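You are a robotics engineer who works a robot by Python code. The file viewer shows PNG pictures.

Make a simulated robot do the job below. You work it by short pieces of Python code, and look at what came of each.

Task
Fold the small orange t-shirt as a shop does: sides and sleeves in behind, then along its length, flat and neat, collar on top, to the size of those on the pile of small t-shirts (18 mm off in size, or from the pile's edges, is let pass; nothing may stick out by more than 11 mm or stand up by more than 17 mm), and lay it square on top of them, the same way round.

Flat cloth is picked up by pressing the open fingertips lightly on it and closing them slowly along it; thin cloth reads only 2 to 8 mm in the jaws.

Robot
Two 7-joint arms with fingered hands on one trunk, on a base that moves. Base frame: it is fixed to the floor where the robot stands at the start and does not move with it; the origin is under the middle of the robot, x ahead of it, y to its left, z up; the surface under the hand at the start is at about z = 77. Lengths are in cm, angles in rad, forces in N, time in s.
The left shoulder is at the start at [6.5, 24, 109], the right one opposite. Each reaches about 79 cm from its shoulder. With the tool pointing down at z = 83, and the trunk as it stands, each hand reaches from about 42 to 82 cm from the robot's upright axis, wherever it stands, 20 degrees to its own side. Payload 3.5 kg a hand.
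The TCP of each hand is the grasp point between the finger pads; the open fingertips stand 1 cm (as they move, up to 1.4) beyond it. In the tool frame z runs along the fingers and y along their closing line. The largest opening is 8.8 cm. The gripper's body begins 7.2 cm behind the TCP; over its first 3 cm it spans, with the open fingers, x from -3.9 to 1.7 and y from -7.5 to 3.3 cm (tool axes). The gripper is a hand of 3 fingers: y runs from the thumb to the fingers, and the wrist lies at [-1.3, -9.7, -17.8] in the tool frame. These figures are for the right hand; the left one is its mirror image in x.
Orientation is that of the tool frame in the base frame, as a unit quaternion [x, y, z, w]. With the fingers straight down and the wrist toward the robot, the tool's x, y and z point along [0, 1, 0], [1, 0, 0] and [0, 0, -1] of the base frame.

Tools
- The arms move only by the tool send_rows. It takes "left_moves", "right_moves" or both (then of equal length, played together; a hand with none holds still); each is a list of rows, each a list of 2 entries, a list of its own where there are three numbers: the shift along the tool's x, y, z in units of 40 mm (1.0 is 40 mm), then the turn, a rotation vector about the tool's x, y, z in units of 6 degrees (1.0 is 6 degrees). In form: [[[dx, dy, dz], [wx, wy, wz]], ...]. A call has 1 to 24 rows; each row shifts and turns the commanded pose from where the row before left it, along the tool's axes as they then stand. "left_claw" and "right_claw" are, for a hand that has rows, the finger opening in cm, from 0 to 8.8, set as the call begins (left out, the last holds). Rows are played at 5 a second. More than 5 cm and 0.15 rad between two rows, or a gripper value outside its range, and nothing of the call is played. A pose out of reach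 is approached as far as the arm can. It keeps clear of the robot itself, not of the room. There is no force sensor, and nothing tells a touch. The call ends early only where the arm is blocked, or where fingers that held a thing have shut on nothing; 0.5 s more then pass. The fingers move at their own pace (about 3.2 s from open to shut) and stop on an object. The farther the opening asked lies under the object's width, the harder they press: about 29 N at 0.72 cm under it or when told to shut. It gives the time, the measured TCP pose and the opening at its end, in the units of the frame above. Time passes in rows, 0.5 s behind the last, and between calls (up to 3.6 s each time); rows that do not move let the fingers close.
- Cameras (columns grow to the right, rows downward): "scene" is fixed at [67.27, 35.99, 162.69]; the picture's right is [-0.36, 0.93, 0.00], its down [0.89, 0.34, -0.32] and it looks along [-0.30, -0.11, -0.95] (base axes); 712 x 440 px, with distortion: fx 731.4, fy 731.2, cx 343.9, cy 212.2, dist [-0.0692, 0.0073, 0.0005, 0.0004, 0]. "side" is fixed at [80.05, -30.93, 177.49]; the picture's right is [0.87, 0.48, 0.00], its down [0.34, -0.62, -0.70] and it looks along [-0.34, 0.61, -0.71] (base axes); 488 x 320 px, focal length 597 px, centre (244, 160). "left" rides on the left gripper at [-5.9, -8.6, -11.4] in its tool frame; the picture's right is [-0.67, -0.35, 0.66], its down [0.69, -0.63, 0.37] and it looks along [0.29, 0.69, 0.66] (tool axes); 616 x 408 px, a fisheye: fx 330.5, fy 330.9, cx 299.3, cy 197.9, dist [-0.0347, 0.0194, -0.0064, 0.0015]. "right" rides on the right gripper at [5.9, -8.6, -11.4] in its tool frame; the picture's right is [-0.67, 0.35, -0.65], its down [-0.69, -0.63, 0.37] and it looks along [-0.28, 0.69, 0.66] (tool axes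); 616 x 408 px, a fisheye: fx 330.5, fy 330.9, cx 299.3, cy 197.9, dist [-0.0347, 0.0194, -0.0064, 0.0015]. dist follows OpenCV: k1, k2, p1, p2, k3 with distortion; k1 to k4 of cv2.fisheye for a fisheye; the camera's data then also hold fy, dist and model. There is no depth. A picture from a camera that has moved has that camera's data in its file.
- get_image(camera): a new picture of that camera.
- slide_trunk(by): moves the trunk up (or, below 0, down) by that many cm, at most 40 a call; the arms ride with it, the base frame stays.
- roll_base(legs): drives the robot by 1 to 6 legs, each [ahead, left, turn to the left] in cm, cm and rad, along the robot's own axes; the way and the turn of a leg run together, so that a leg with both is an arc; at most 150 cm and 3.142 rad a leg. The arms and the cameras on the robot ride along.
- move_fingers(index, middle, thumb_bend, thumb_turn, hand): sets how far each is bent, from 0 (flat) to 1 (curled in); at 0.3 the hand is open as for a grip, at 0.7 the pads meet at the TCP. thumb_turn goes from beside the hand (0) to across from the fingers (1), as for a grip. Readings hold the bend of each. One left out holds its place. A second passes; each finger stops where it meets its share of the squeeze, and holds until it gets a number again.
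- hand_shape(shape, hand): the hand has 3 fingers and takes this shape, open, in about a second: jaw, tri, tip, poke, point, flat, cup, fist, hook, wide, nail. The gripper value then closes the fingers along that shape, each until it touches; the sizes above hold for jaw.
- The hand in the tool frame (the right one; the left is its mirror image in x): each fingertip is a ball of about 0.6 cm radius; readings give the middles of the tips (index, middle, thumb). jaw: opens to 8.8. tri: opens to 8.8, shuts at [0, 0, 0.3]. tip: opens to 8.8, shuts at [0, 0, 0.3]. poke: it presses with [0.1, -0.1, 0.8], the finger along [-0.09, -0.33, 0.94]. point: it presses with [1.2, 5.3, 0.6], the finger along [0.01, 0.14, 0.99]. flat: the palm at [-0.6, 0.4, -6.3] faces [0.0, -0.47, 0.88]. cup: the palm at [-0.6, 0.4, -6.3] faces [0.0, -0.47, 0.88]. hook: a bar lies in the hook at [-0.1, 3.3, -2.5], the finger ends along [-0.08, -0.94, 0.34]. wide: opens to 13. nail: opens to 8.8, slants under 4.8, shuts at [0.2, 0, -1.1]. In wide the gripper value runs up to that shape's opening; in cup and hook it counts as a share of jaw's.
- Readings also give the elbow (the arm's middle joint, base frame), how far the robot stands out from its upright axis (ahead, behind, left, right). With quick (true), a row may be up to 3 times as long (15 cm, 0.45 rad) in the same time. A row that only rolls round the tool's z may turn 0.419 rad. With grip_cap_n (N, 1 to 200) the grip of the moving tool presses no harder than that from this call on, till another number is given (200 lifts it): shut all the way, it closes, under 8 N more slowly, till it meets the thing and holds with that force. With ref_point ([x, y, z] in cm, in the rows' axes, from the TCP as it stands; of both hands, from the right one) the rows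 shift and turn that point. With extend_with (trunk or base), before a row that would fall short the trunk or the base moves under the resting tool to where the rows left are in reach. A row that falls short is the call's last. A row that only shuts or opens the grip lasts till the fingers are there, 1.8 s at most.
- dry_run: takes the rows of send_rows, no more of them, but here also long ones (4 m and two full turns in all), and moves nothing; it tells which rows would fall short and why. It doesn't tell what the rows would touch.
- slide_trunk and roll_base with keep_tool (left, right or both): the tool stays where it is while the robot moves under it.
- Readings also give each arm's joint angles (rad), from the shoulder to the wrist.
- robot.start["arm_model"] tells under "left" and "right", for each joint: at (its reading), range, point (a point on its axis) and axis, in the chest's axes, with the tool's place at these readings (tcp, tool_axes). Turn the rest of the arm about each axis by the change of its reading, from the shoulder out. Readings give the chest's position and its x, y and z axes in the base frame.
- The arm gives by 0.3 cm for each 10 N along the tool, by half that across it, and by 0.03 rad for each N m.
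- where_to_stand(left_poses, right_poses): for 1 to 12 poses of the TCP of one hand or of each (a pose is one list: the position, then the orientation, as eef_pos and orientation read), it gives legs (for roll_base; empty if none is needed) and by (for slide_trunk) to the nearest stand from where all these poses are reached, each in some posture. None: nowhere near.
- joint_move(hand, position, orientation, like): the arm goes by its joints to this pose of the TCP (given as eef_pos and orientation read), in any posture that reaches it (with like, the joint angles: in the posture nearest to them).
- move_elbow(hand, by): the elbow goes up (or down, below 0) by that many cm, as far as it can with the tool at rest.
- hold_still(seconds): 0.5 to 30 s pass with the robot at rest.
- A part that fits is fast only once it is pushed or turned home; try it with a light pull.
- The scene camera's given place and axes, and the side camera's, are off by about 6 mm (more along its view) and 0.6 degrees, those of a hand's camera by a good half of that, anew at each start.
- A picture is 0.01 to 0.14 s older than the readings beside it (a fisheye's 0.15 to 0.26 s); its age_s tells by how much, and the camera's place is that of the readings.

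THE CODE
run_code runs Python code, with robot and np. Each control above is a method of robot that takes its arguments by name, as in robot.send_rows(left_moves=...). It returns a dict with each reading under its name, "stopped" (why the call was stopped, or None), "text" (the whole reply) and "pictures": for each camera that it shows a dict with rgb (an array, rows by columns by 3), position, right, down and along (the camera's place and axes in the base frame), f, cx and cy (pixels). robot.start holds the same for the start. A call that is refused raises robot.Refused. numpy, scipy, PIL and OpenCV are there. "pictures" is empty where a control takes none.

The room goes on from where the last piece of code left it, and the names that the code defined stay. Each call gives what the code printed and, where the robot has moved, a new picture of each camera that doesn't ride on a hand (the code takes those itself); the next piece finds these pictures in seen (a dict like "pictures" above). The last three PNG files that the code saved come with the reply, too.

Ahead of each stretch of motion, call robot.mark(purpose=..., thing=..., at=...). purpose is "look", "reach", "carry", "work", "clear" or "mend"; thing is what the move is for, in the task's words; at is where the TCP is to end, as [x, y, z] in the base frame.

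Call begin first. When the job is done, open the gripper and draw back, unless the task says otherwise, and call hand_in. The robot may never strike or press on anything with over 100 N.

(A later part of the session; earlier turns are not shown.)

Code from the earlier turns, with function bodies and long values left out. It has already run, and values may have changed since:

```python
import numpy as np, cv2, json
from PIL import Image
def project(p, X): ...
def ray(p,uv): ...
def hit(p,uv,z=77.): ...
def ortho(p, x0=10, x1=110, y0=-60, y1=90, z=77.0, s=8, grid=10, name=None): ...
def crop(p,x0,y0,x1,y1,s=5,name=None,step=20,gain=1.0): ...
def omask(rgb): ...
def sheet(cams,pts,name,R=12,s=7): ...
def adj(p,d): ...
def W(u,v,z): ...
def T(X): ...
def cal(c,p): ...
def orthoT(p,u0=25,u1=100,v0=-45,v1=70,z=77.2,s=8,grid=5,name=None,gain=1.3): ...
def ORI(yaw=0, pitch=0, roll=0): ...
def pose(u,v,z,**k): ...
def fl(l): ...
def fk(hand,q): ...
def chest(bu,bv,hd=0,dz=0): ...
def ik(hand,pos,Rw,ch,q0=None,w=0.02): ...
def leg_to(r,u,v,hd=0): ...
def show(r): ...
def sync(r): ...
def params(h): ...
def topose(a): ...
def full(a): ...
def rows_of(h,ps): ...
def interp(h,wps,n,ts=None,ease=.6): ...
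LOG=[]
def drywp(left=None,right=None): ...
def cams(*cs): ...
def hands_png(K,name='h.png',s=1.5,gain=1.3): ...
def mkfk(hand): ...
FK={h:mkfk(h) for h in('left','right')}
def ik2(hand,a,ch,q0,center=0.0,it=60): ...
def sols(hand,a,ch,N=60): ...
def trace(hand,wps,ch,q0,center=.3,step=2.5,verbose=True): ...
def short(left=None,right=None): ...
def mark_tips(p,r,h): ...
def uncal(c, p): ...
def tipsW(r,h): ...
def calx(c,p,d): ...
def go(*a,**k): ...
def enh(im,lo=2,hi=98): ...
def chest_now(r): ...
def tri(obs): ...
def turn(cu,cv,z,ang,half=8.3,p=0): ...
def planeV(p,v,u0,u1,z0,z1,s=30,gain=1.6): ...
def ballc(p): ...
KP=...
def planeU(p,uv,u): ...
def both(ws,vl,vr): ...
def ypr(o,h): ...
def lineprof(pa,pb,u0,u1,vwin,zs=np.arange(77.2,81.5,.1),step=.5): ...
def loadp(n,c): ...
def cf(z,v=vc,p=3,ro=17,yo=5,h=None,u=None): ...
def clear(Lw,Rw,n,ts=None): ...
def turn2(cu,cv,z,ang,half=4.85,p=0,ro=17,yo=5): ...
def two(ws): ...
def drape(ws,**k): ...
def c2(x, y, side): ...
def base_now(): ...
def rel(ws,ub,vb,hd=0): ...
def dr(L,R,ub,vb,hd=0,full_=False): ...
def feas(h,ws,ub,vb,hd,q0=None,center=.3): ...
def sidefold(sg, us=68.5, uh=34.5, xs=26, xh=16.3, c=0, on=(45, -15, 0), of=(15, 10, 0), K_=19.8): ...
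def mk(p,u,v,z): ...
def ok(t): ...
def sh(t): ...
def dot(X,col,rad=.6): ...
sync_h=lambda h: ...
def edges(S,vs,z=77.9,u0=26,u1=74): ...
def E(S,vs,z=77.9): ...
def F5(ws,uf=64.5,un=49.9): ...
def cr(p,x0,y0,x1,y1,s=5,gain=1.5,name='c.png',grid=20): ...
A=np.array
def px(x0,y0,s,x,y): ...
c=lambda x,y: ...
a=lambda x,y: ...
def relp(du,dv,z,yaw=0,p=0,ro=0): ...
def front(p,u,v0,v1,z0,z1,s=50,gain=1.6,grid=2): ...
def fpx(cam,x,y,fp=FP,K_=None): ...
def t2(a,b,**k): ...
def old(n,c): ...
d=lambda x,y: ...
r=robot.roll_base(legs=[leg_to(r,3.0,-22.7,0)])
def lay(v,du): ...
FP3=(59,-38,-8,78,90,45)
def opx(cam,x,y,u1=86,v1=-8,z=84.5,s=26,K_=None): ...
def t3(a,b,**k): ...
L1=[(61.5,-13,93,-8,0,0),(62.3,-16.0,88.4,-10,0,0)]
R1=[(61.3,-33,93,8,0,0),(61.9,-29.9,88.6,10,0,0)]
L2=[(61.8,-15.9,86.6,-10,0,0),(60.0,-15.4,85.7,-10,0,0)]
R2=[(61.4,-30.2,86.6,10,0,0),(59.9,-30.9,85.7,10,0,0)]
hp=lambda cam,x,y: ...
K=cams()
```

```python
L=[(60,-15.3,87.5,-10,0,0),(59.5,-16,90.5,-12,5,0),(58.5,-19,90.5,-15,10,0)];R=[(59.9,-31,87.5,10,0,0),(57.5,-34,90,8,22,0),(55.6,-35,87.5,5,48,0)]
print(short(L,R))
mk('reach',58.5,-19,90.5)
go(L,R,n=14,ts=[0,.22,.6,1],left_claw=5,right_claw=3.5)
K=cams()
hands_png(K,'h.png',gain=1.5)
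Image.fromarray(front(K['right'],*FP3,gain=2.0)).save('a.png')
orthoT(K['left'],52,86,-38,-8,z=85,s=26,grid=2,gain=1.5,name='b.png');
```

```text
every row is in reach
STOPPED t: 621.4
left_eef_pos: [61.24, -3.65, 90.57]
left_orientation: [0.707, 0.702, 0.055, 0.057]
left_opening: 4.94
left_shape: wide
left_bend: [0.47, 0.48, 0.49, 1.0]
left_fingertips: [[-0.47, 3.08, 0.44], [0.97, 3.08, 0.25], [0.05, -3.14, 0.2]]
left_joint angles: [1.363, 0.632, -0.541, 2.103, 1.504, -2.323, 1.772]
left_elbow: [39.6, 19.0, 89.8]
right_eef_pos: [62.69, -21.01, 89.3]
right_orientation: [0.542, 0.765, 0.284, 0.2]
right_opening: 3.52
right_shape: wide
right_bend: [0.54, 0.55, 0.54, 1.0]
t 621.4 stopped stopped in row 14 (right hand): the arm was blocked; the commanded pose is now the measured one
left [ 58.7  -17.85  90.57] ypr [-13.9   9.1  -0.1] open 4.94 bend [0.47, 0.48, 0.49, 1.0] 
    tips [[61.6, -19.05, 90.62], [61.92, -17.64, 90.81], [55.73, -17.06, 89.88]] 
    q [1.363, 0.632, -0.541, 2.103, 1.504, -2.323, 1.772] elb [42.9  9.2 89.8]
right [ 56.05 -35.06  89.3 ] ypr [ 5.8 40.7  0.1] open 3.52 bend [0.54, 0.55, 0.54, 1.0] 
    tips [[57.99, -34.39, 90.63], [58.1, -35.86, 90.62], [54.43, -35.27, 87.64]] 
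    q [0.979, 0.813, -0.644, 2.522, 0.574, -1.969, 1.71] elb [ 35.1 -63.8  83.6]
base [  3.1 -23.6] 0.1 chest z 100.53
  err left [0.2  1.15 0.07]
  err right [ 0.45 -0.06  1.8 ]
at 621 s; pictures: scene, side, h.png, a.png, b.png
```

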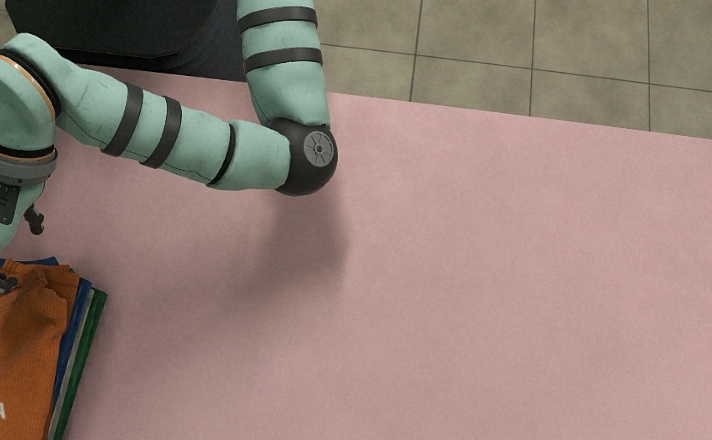

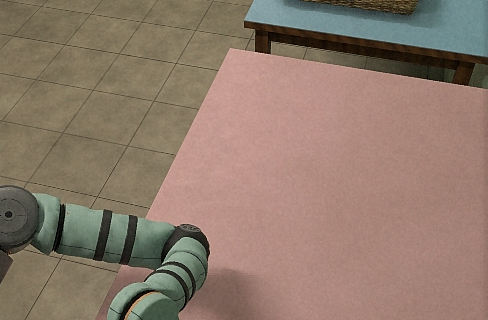

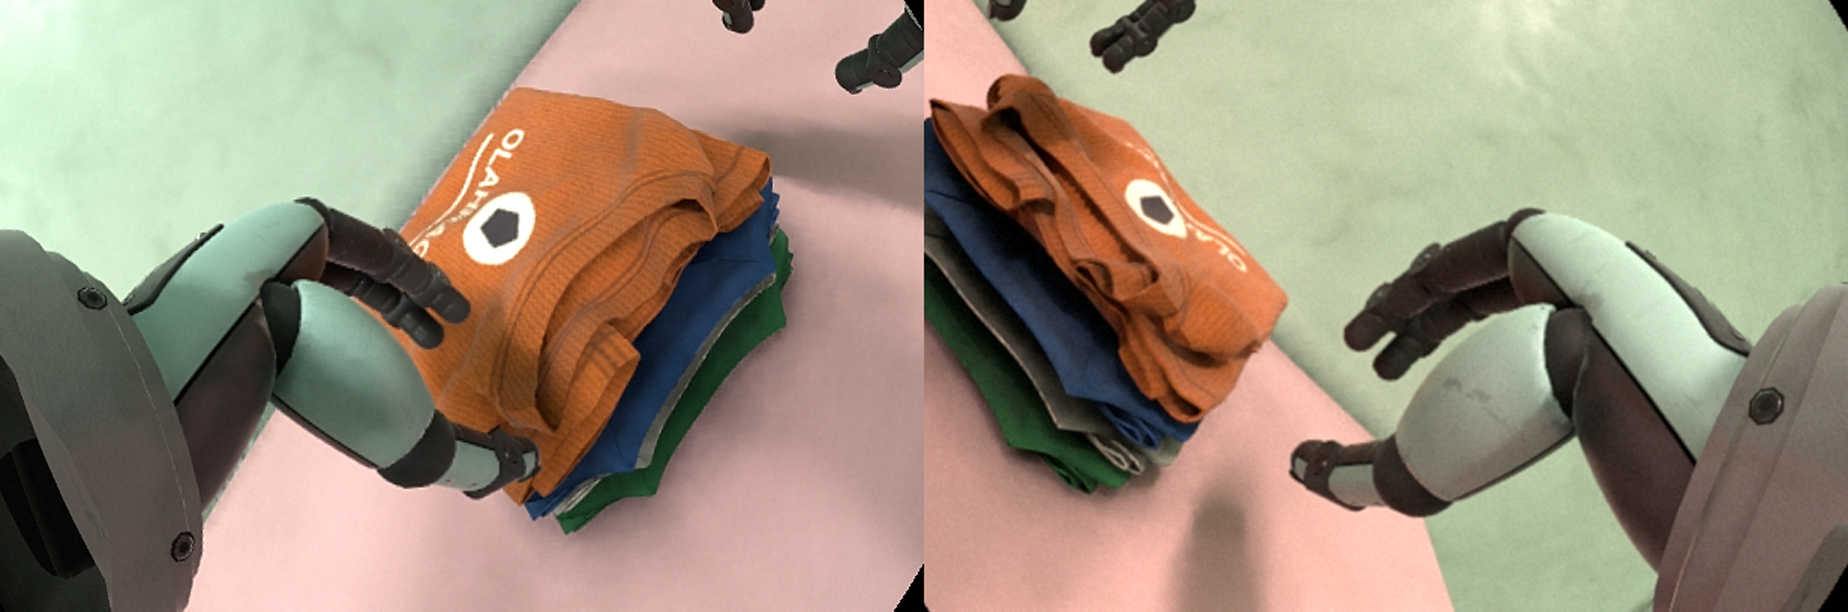

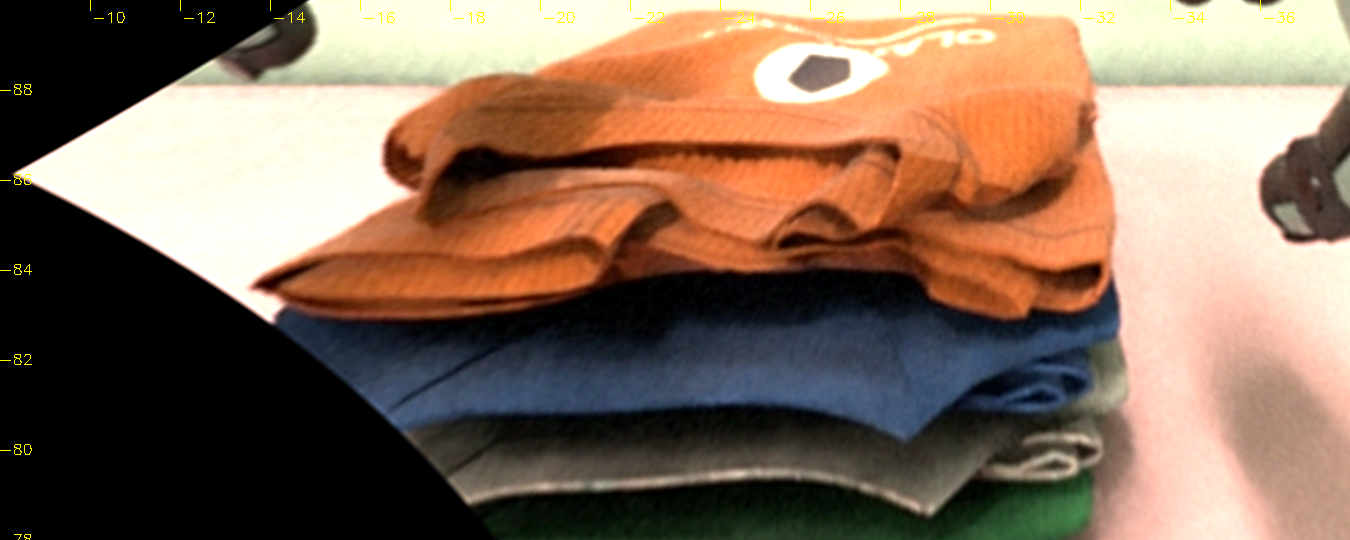

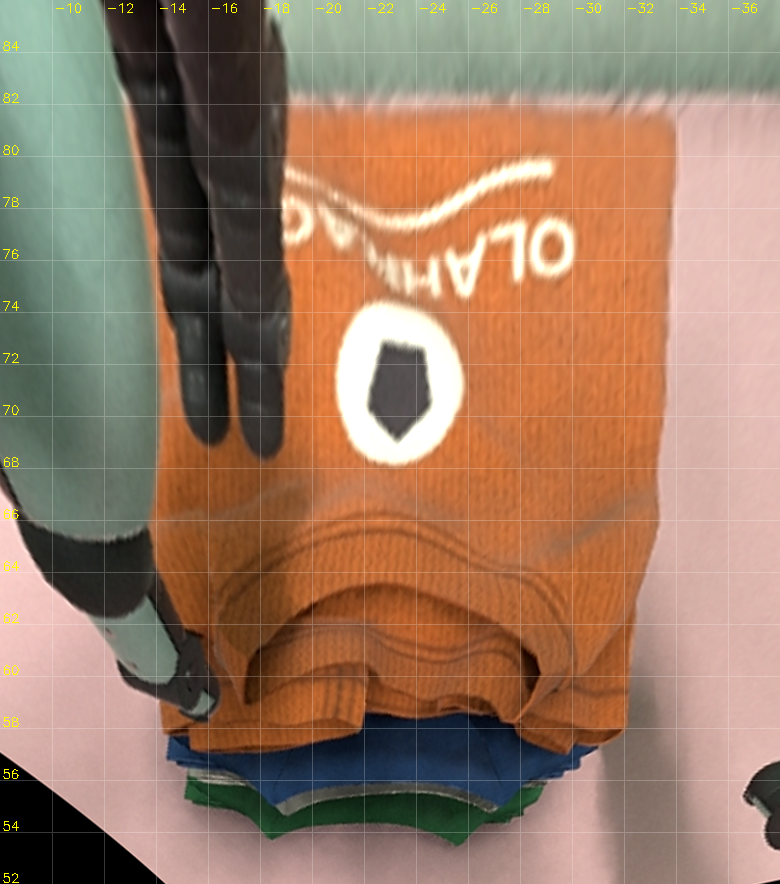

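```python
print(r['text'][-1500:])
ch=chest_now(r)
for h in('left','right'):
    x,Rm,ps,J=FK[h](np.array(r[h+'_joint angles'])); print(h,np.round(T(ch[0]+ps@ch[1].T),1).tolist())
```

```text
t: 621.4
left_eef_pos: [61.24, -3.65, 90.57]
left_orientation: [0.707, 0.702, 0.055, 0.057]
left_opening: 4.94
left_shape: wide
left_bend: [0.47, 0.48, 0.49, 1.0]
left_fingertips: [[-0.47, 3.08, 0.44], [0.97, 3.08, 0.25], [0.05, -3.14, 0.2]]
left_joint angles: [1.363, 0.632, -0.541, 2.103, 1.504, -2.323, 1.772]
left_elbow: [39.6, 19.0, 89.8]
right_eef_pos: [62.69, -21.01, 89.3]
right_orientation: [0.542, 0.765, 0.284, 0.2]
right_opening: 3.52
right_shape: wide
right_bend: [0.54, 0.55, 0.54, 1.0]
right_fingertips: [[0.47, 2.38, 0.29], [-1.0, 2.34, 0.27], [-0.04, -2.32, 0.19]]
right_joint angles: [0.979, 0.813, -0.644, 2.522, 0.574, -1.969, 1.71]
right_elbow: [49.0, -53.9, 83.6]
left joints allow a turn about the tool's z of: [2.443, -0.698]
right joints allow a turn about the tool's z of: [1.396, -5.585]
trunk travel left (down, up): [-9.7, 35.8]
robot x, y, heading: [8.49, -22.23, 0.237]
stands out: [61.0, 24.0, 40.0, 48.0]
chest position: [15.47, -20.39, 100.53]
chest axes: [[0.917, 0.2196, -0.3329], [-0.2328, 0.9725, 0.0002], [0.3238, 0.0773, 0.943]]
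stopped in row 14 (right hand): the arm was blocked; the commanded pose is now the measured one
left [[13.8, -6.4, 99.4], [16.1, -0.1, 100.2], [23.8, 3.3, 96.7], [43.1, 9.0, 89.8], [46.2, 1.6, 95.1], [46.7, -13.8, 106.9], [50.6, -14.8, 103.1]]
right [[13.8, -40.9, 99.3], [15.6, -47.4, 99.6], [20.8, -53.0, 94.7], [35.1, -64.0, 83.5], [37.6, -55.5, 87.2], [37.1, -38.5, 96.7], [42.4, -38.0, 95.5]]
at 621 s; pictures: none, as the robot has not moved
```

```python
K=cams()
cr(K['right'],0,30,260,340,s=4,name='a.png',gain=1.9);cr(K['left'],250,40,540,370,s=3.6,name='b.png',gain=1.7);cr(K['scene'],0,240,120,440,s=5.5,name='c.png',gain=2.0);
print([np.round(T(K[c]['position']),1) for c in('left','right')])
```

```text
[array([ 46.8, -20.9, 100.7]), array([ 42.1, -30.7,  92.5])]
at 621 s; pictures: a.png, b.png, c.png
```

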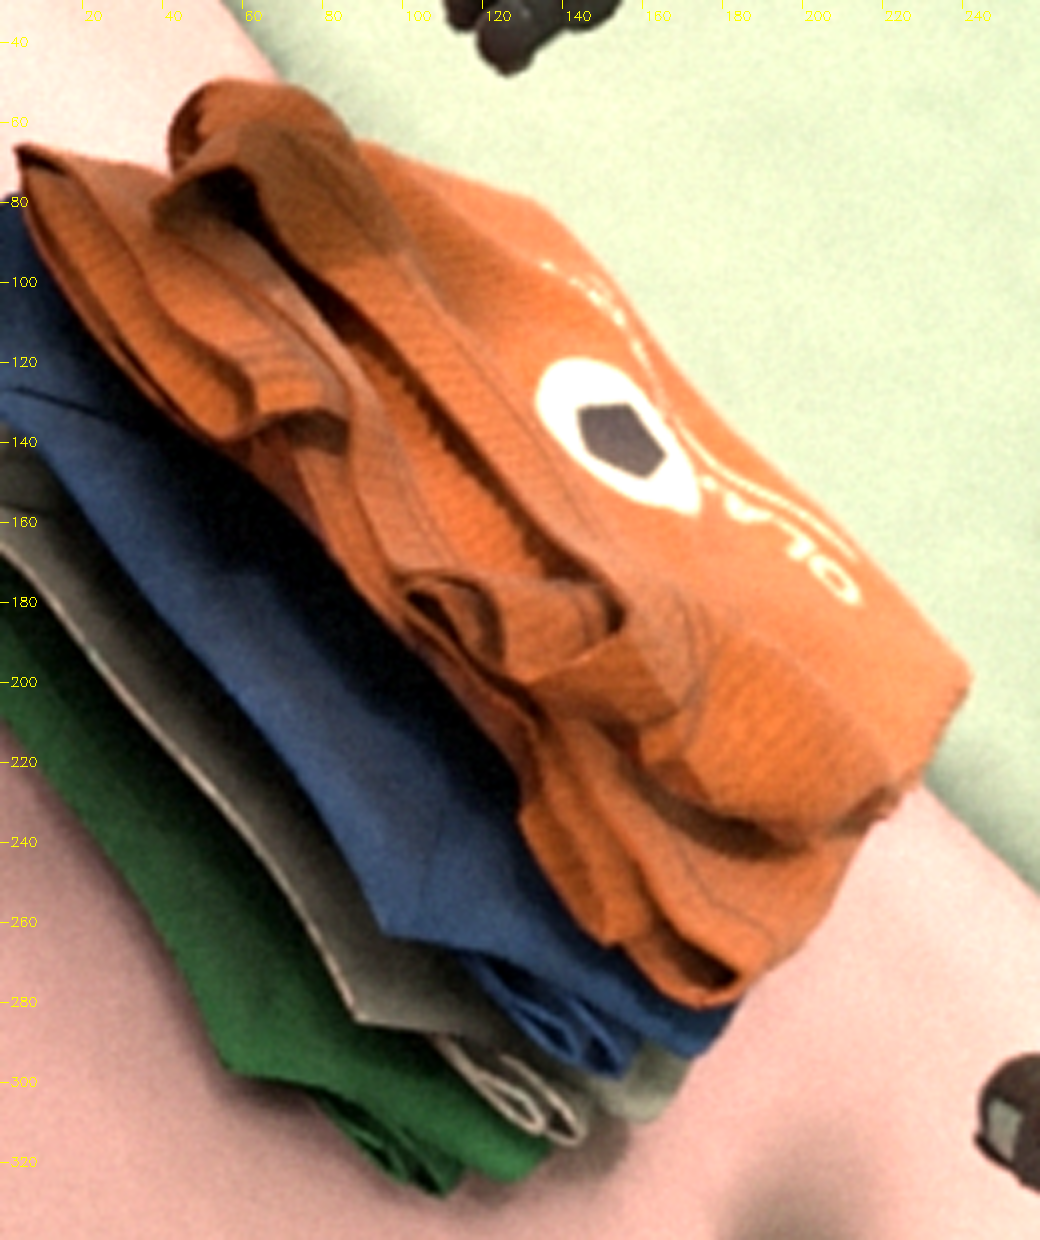

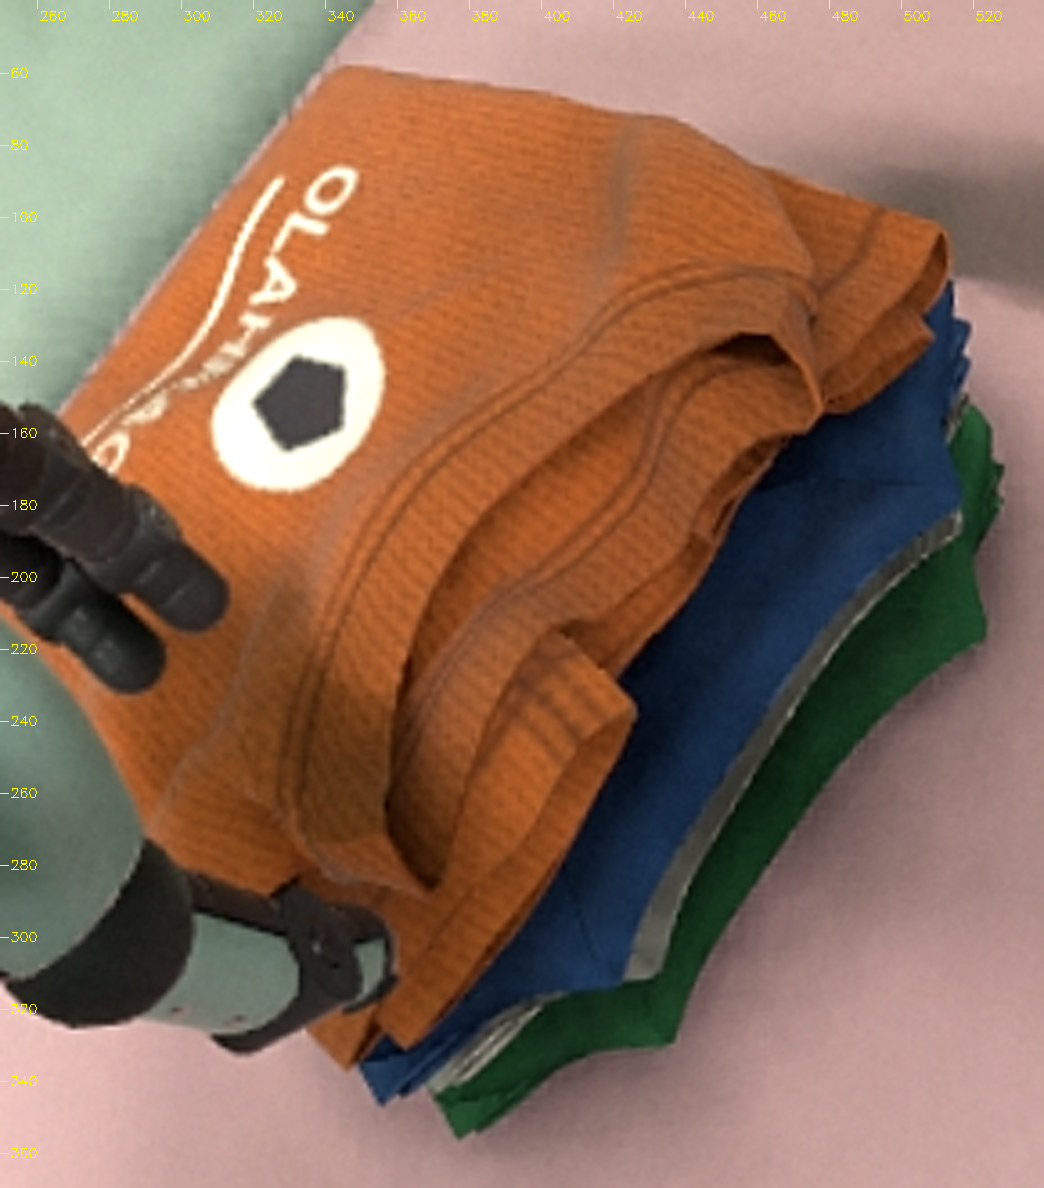

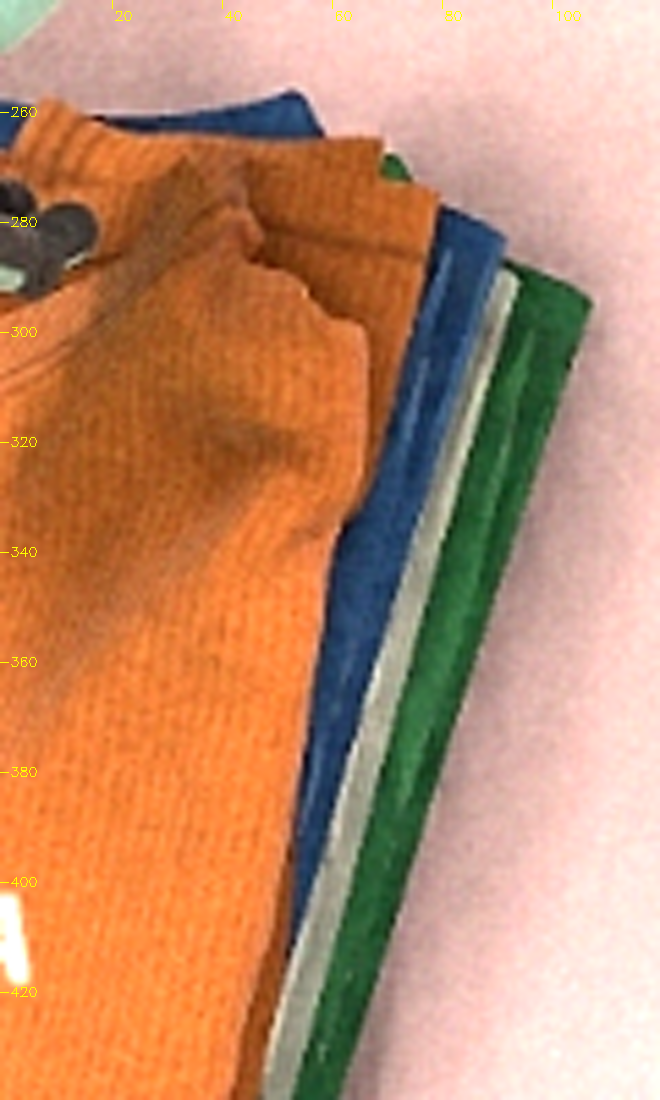

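```python
S=K['scene'];Lc=K['left'];Rc=K['right']
a=lambda x,y:(Rc,px(0,30,4,x,y)); b=lambda x,y:(Lc,px(250,40,3.6,x,y)); c=lambda x,y:(S,px(0,240,5.5,x,y))
print('tip L',tri([a(153,212),b(435,890),c(243,158)]))
print('band L top',tri([a(235,168),b(388,828)]))
print('back edge mid',tri([a(347,420),b(562,630)]))
print('flap L corner',tri([a(243,440),b(635,715),c(45,100)]))
print('tip R',tri([a(527,688),b(818,415)]))
print('band R top',tri([a(622,632),b(775,335)]))
print('ball',tri([a(620,438),b(302,402)]))
print('hem L',tri([a(17,147),b(350,1068),c(438,192)]))
print('hem R',tri([a(738,985),b(942,230)]))
print('sh corner L',tri([a(178,125),c(362,325)]))
print('O',tri([a(835,580),b(330,190)]))
```

```text
tip L (array([ 58.95, -17.36,  84.99]), [1.9, 2.2, 1.6])
band L top (array([ 59.34, -17.98,  86.48]), [0.7, 0.9])
back edge mid (array([ 60.17, -22.24,  85.06]), [0.4, 0.5])
flap L corner (array([ 58.24, -21.88,  84.43]), [1.1, 1.4, 0.4])
tip R (array([ 58.1 , -27.65,  85.28]), [1.7, 1.6])
band R top (array([ 58.68, -28.06,  86.63]), [1.1, 1.0])
ball (array([ 70.06, -23.29,  85.65]), [0.4, 0.4])
hem L (array([ 58.82, -13.69,  83.61]), [1.8, 1.7, 1.3])
hem R (array([ 58.45, -32.49,  84.3 ]), [0.1, 0.0])
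sh corner L (array([ 62.06, -13.95,  85.1 ]), [2.1, 1.7])
O (array([ 74.6 , -28.72,  86.04]), [0.4, 0.5])
at 621 s; pictures: none, as the robot has not moved
```

```python
mk('mend',58.0,-21.0,84.4)
for h in('right','left'):
    r=robot.move_elbow(hand=h,by=9); LOG.append(r)
sync(r); show(r)
L=[(58.0,-20.8,87.5,-5,15,0),(58.0,-20.8,84.45,-5,15,0)]
print(short(L+[(55.3,-20.4,84.45,-5,15,0)],None))
```

```text
t 622.8 stopped None
left [ 58.69 -17.86  90.56] ypr [-13.9   9.1  -0.1] open 4.94 bend [0.47, 0.48, 0.49, 1.0] 
    tips [[61.6, -19.07, 90.61], [61.91, -17.66, 90.8], [55.72, -17.08, 89.87]] 
    q [1.597, 0.897, -0.871, 2.115, 1.492, -1.937, 1.81] elb [43.1 13.6 98.5]
right [ 56.07 -35.08  89.28] ypr [ 5.8 40.7  0.1] open 3.52 bend [0.54, 0.55, 0.54, 1.0] 
    tips [[58.01, -34.41, 90.61], [58.11, -35.87, 90.6], [54.45, -35.28, 87.62]] 
    q [0.979, 0.813, -0.644, 2.522, 0.574, -1.969, 1.709] elb [ 35.1 -63.8  83.6]
base [  3.1 -23.6] 0.1 chest z 100.52
every row is in reach
at 623 s; pictures: scene, side
```

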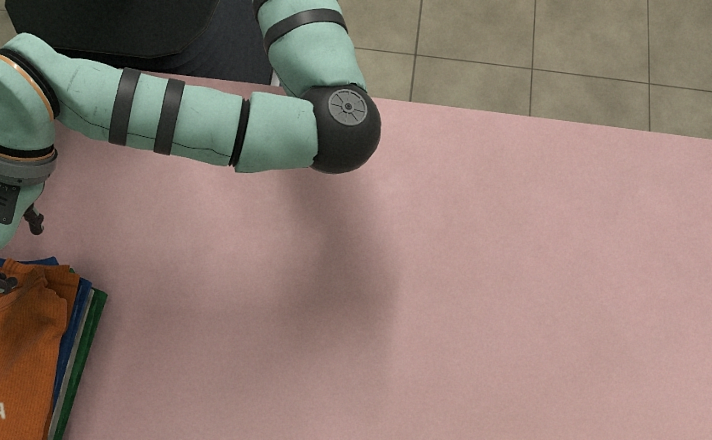

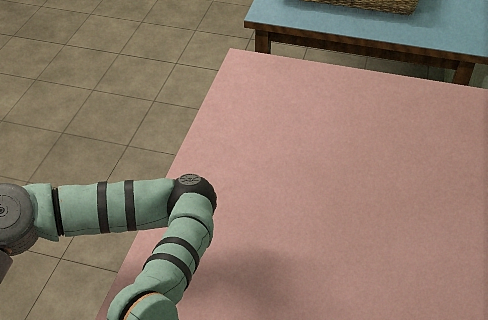

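```python
R=[(58.5,-36.8,89.6,9,39,0),(60.5,-38,89.5,12,38,0)]
print(short(L,R))
mk('mend',58.0,-20.8,84.45)
go(L,R,n=10,ts=[0,.55,1])
r=robot.move_elbow(hand='right',by=10); LOG.append(r); show(r)
K=cams()
hands_png(K,'h.png',gain=1.6)
```

```text
every row is in reach
t 625.0 stopped None
left [ 58.03 -20.76  84.43] ypr [-5.3 14.7  0.2] open 4.94 bend [0.47, 0.48, 0.49, 1.0] 
    tips [[61.06, -21.51, 84.78], [61.15, -20.07, 84.97], [55.06, -20.43, 83.44]] 
    q [1.555, 0.752, -1.07, 2.143, 1.251, -2.091, 2.162] elb [44.2 10.2 95. ]
right [ 60.56 -38.06  89.51] ypr [11.7 38.   0.2] open 3.52 bend [0.54, 0.55, 0.54, 1.0] 
    tips [[62.47, -37.18, 90.75], [62.73, -38.63, 90.74], [58.89, -38.44, 87.93]] 
    q [0.986, 1.044, -0.553, 2.386, 0.649, -1.52, 1.546] elb [ 33.6 -68.8  88.5]
base [  3.1 -23.6] 0.1 chest z 100.48
  err left [ 0.03  0.04 -0.02]
  err right [ 0.06 -0.06  0.01]
t 626.3 stopped None
left [ 58.03 -20.75  84.44] ypr [-5.1 14.7  0.2] open 4.94 bend [0.47, 0.48, 0.49, 1.0] 
    tips [[61.07, -21.49, 84.79], [61.15, -20.05, 84.98], [55.06, -20.43, 83.45]] 
    q [1.557, 0.754, -1.07, 2.145, 1.253, -2.093, 2.162] elb [44.2 10.2 95. ]
right [ 60.55 -38.02  89.5 ] ypr [12.1 38.1  0.1] open 3.52 bend [0.54, 0.55, 0.54, 1.0] 
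    tips [[62.45, -37.12, 90.74], [62.72, -38.57, 90.73], [58.89, -38.41, 87.92]] 
    q [1.337, 1.304, -1.0, 2.403, 0.592, -1.415, 1.885] elb [ 34.5 -70.8  98.3]
base [  3.1 -23.6] 0.1 chest z 100.45
at 626 s; pictures: scene, side, h.png
```

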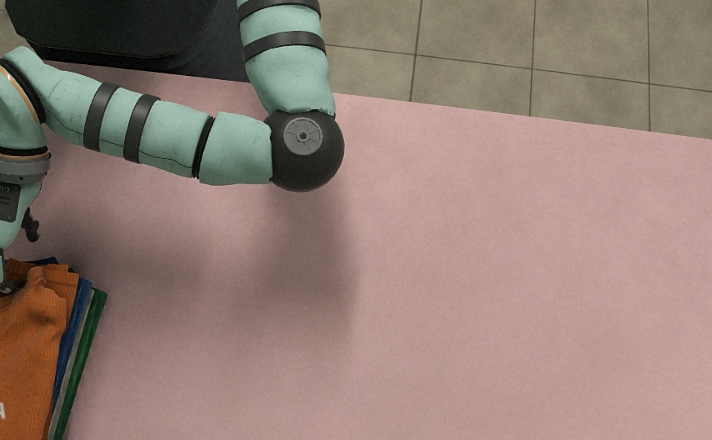

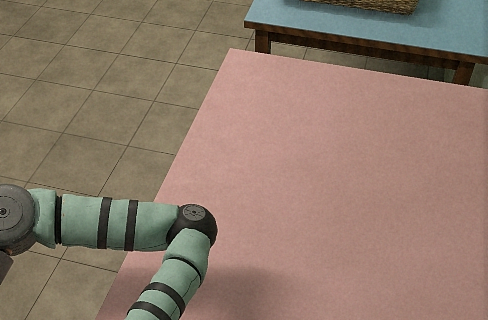

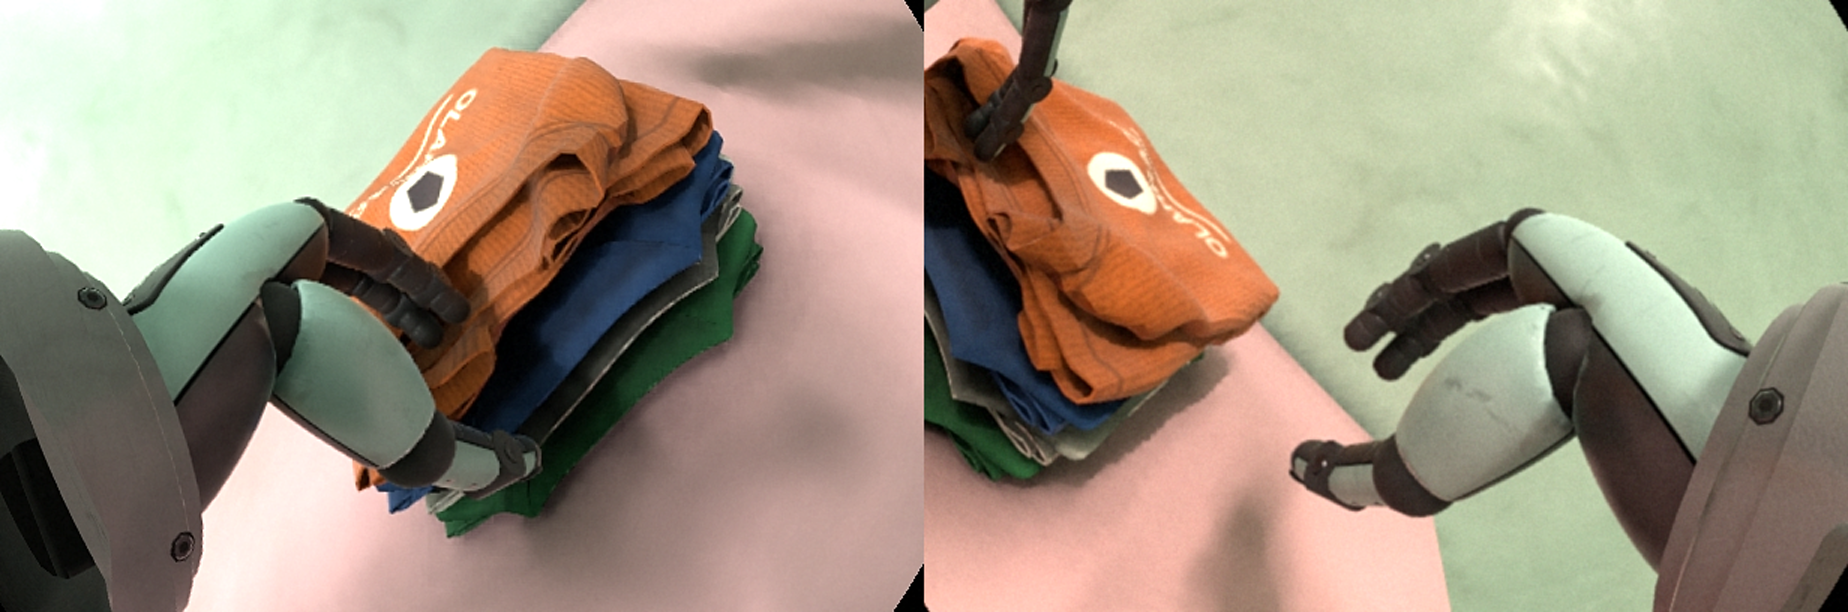

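```python
K_b=K
mk('work',55.9,-20.5,84.35)
go([(55.9,-20.5,84.35,-5,15,0)],None,n=7,ease=.4)
K=cams()
hands_png(K,'h.png',gain=1.6)
cr(K['scene'],0,240,120,440,s=5,name='c.png',gain=2.0);
```

```text
t 628.0 stopped None
left [ 55.92 -20.49  84.34] ypr [-5.3 14.7  0.2] open 4.96 bend [0.47, 0.47, 0.49, 1.0] 
    tips [[58.96, -21.24, 84.69], [59.04, -19.8, 84.88], [52.95, -20.17, 83.35]] 
    q [1.557, 0.761, -1.084, 2.22, 1.302, -2.175, 2.258] elb [44.1 10.3 95.1]
right [ 60.55 -38.01  89.51] ypr [12.2 38.   0.2] open 3.52 bend [0.54, 0.55, 0.54, 1.0] 
    tips [[62.46, -37.11, 90.75], [62.73, -38.56, 90.74], [58.89, -38.4, 87.93]] 
    q [1.335, 1.304, -0.997, 2.403, 0.593, -1.414, 1.883] elb [ 34.5 -70.8  98.3]
base [  3.1 -23.6] 0.1 chest z 100.45
  err left [ 0.02  0.01 -0.01]
at 628 s; pictures: scene, side, h.png, c.png
```

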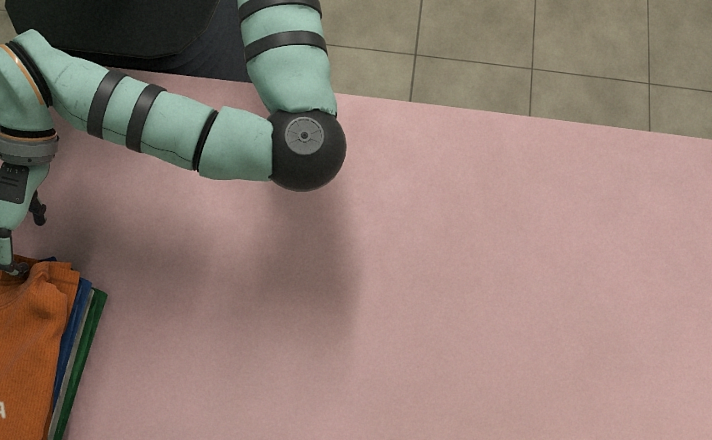

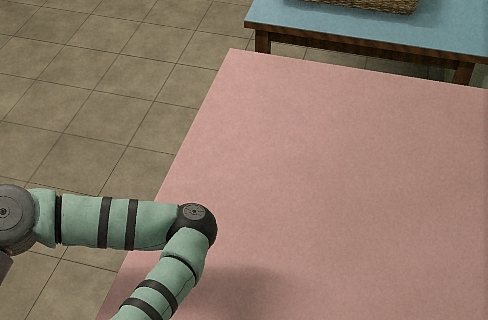

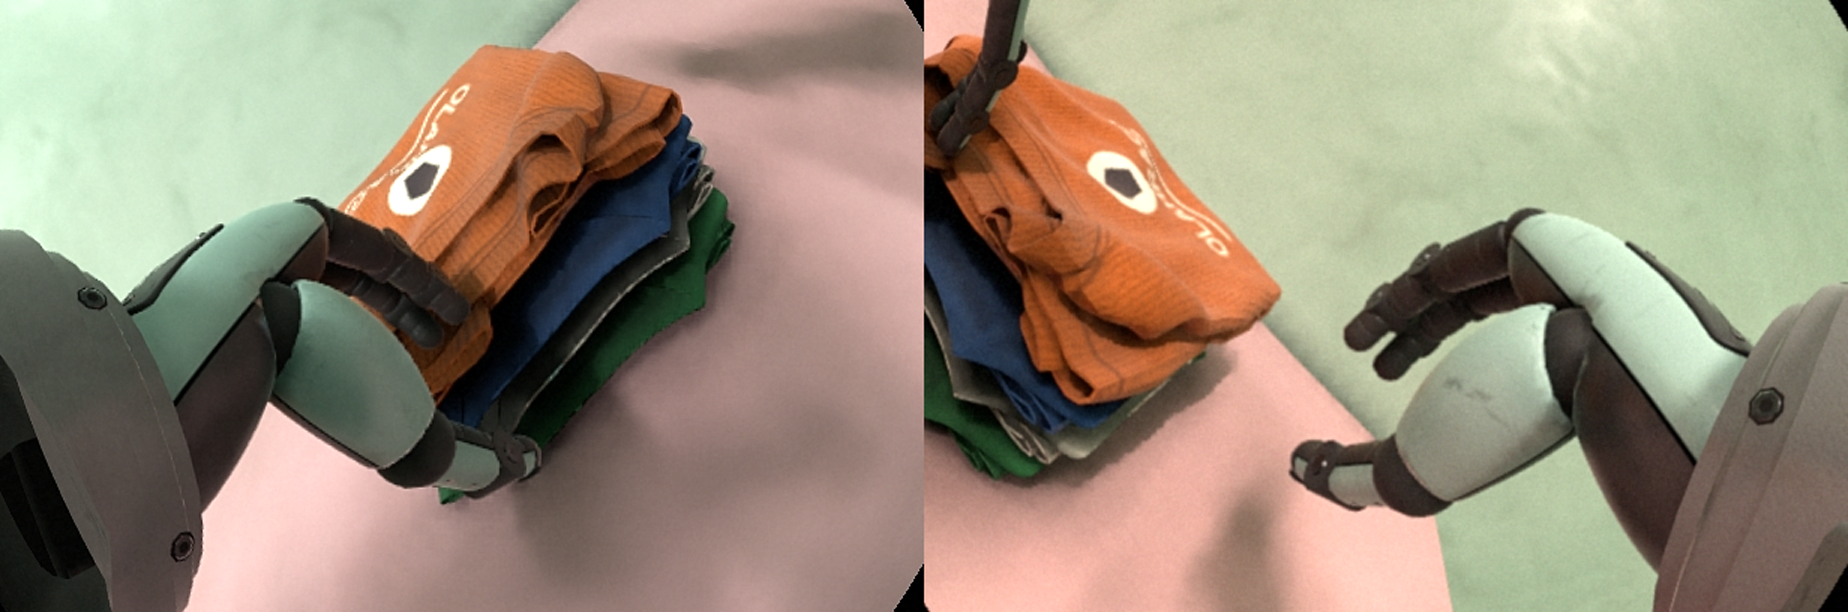

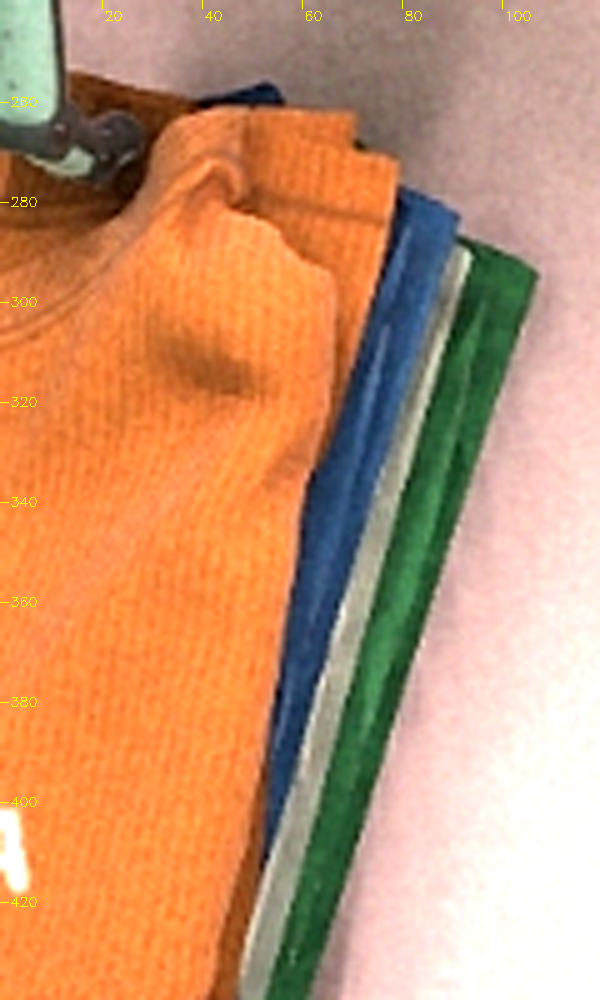

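```python
L=[(55.9,-20.5,86.5,-8,14,0),(57.5,-19.3,89,-40,6,0),(59.2,-17.9,89,-78,-3,0)]
print(short(L+[(59.2,-17.9,85.4,-78,-3,0),(56.5,-17.3,86.5,-78,-3,0)],None))
ch=chest_now(r); q=trace('left',[tuple(np.round(params('left'),1))]+L+[(59.2,-17.9,85.4,-78,-3,0),(56.5,-17.3,86.5,-78,-3,0)],ch,r['left_joint angles'],center=0)
```

```text
every row is in reach
   [ 55.9 -20.5  84.4  -5.   15.   -0. ] [ 1.55  0.77 -1.08  2.22  1.28 -2.16  2.25] err 0.01 elb [44. 10. 95.] mg 0.29 4
   [ 55.9 -20.5  86.5  -8.   14.    0. ] [ 1.58  0.8  -1.03  2.22  1.34 -2.11  2.16] err 0.0 elb [44. 11. 96.] mg 0.29 4
   [ 57.5 -19.3  89.  -40.    6.    0. ] [ 1.49  0.94 -0.79  2.06  1.55 -1.56  1.14] err 0.0 elb [42. 15. 97.] mg 0.46 4
   [ 59.2 -17.9  89.  -78.   -3.    0. ] [ 1.54  0.85 -0.74  1.67  2.11 -1.66  0.23] err 0.0 elb [43. 13. 97.] mg 0.76 5
   [ 59.2 -17.9  85.4 -78.   -3.    0. ] [ 1.46  0.83 -0.75  1.69  2.02 -1.61  0.19] err 0.0 elb [43. 13. 94.] mg 0.83 4
   [ 56.5 -17.3  86.5 -78.   -3.    0. ] [ 1.45  0.9  -0.74  1.81  2.05 -1.61  0.27] err 0.0 elb [42. 15. 95.] mg 0.7 4
at 628 s; pictures: scene, side
```

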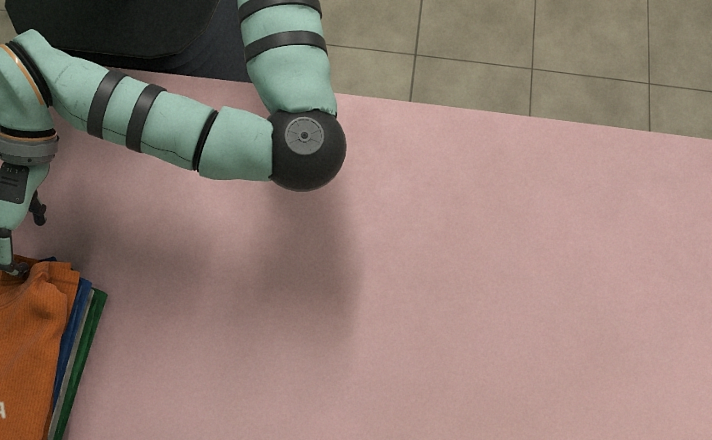

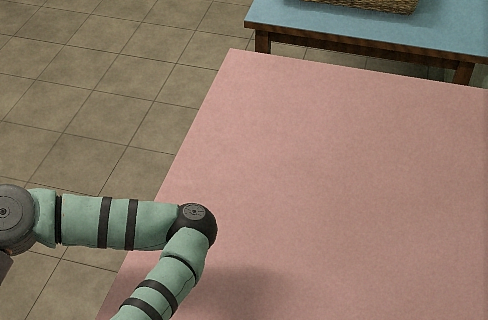

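```python
R=[(60.3,-37.5,89.5,14,38,0),(60,-36.5,89.5,17,38,0),(59.5,-35.5,89.3,20,38,0)]
print(short(L,R))
mk('reach',59.2,-17.9,89)
go(L,R,n=14,ease=.3,ts=[0,.15,.55,1],left_claw=3.6)
K=cams()
hands_png(K,'h.png',gain=1.6)
cr(K['scene'],0,240,120,440,s=5,name='c.png',gain=2.0);
```

```text
every row is in reach
t 631.2 stopped None
left [ 59.21 -17.9   89.01] ypr [-77.8  -3.   -0.1] open 3.64 bend [0.54, 0.54, 0.51, 1.0] 
    tips [[59.15, -20.28, 88.54], [60.63, -20.0, 88.62], [58.74, -15.49, 89.06]] 
    q [1.538, 0.841, -0.723, 1.677, 2.105, -1.689, 0.257] elb [43.3 12.9 96.5]
right [ 59.56 -35.5   89.37] ypr [19.9 37.8  0. ] open 3.52 bend [0.54, 0.55, 0.54, 1.0] 
    tips [[61.33, -34.36, 90.6], [61.79, -35.76, 90.59], [57.96, -36.13, 87.8]] 
    q [1.339, 1.299, -1.002, 2.409, 0.559, -1.271, 1.787] elb [ 34.6 -70.7  98.3]
base [  3.1 -23.6] 0.1 chest z 100.45
  err left [0.01 0.   0.01]
  err right [ 0.06 -0.    0.07]
at 631 s; pictures: scene, side, h.png, c.png
```

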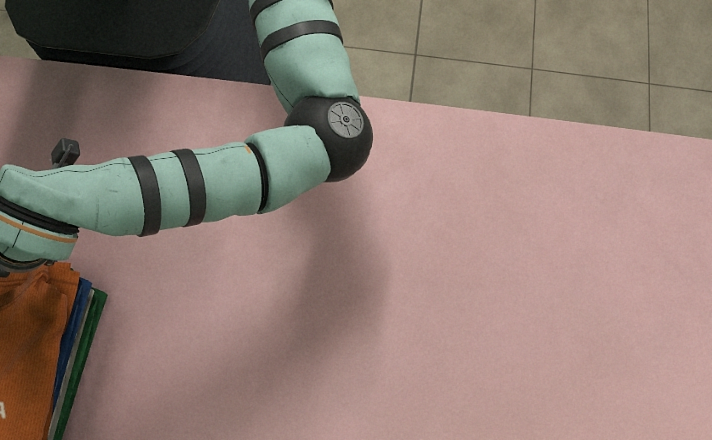

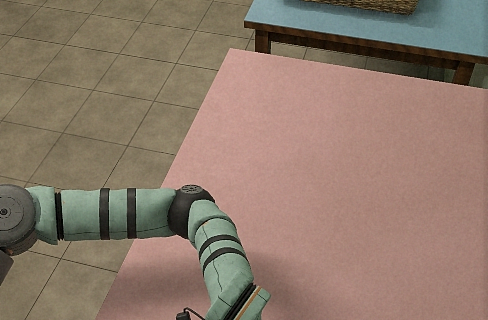

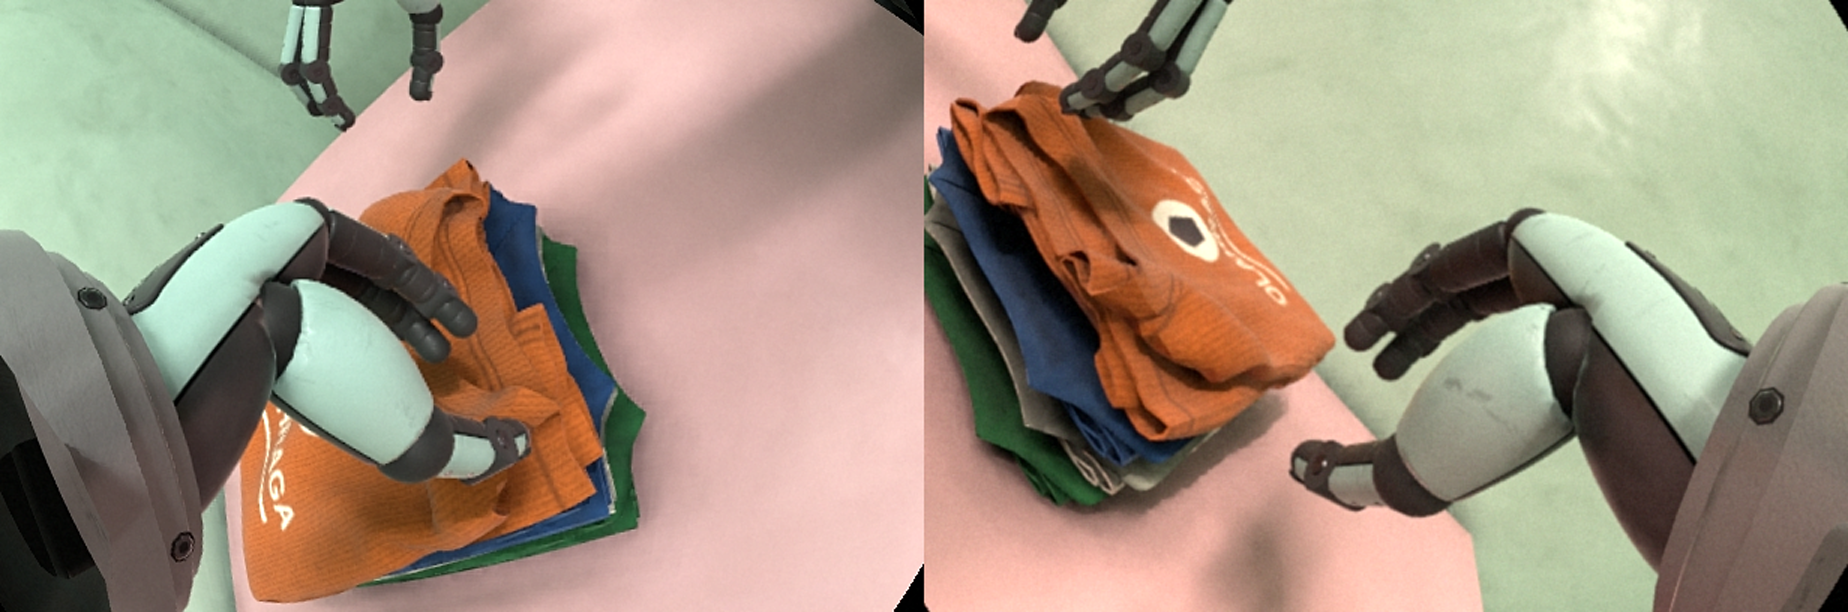

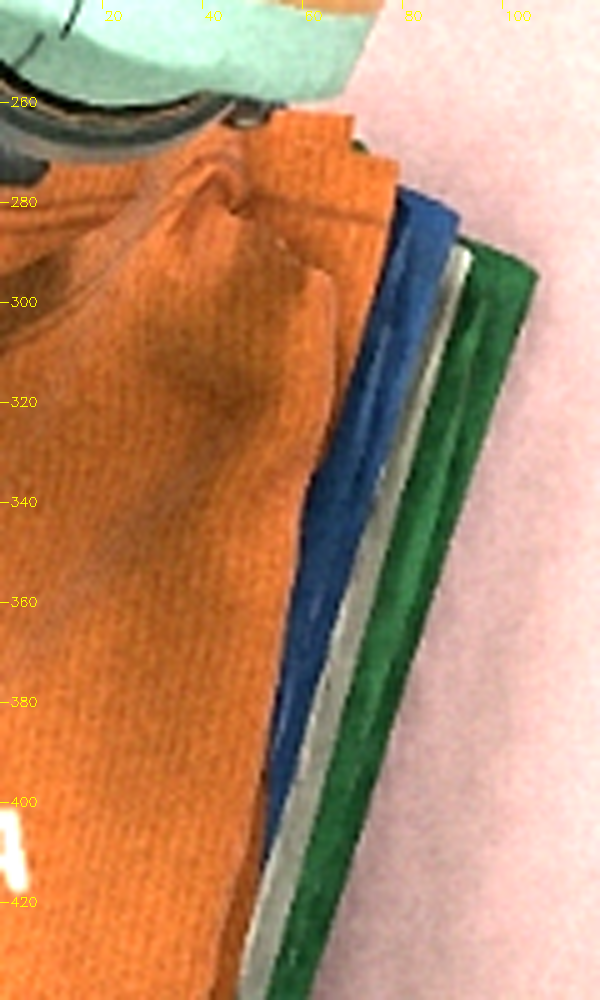

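```python
S=K['scene'];Lc=K['left'];Rc=K['right']
cr(Rc,0,30,160,200,s=6.5,name='a.png',gain=2.0);cr(Lc,270,190,430,370,s=6,name='b.png',gain=1.5);
```

```text
at 631 s; pictures: a.png, b.png
```

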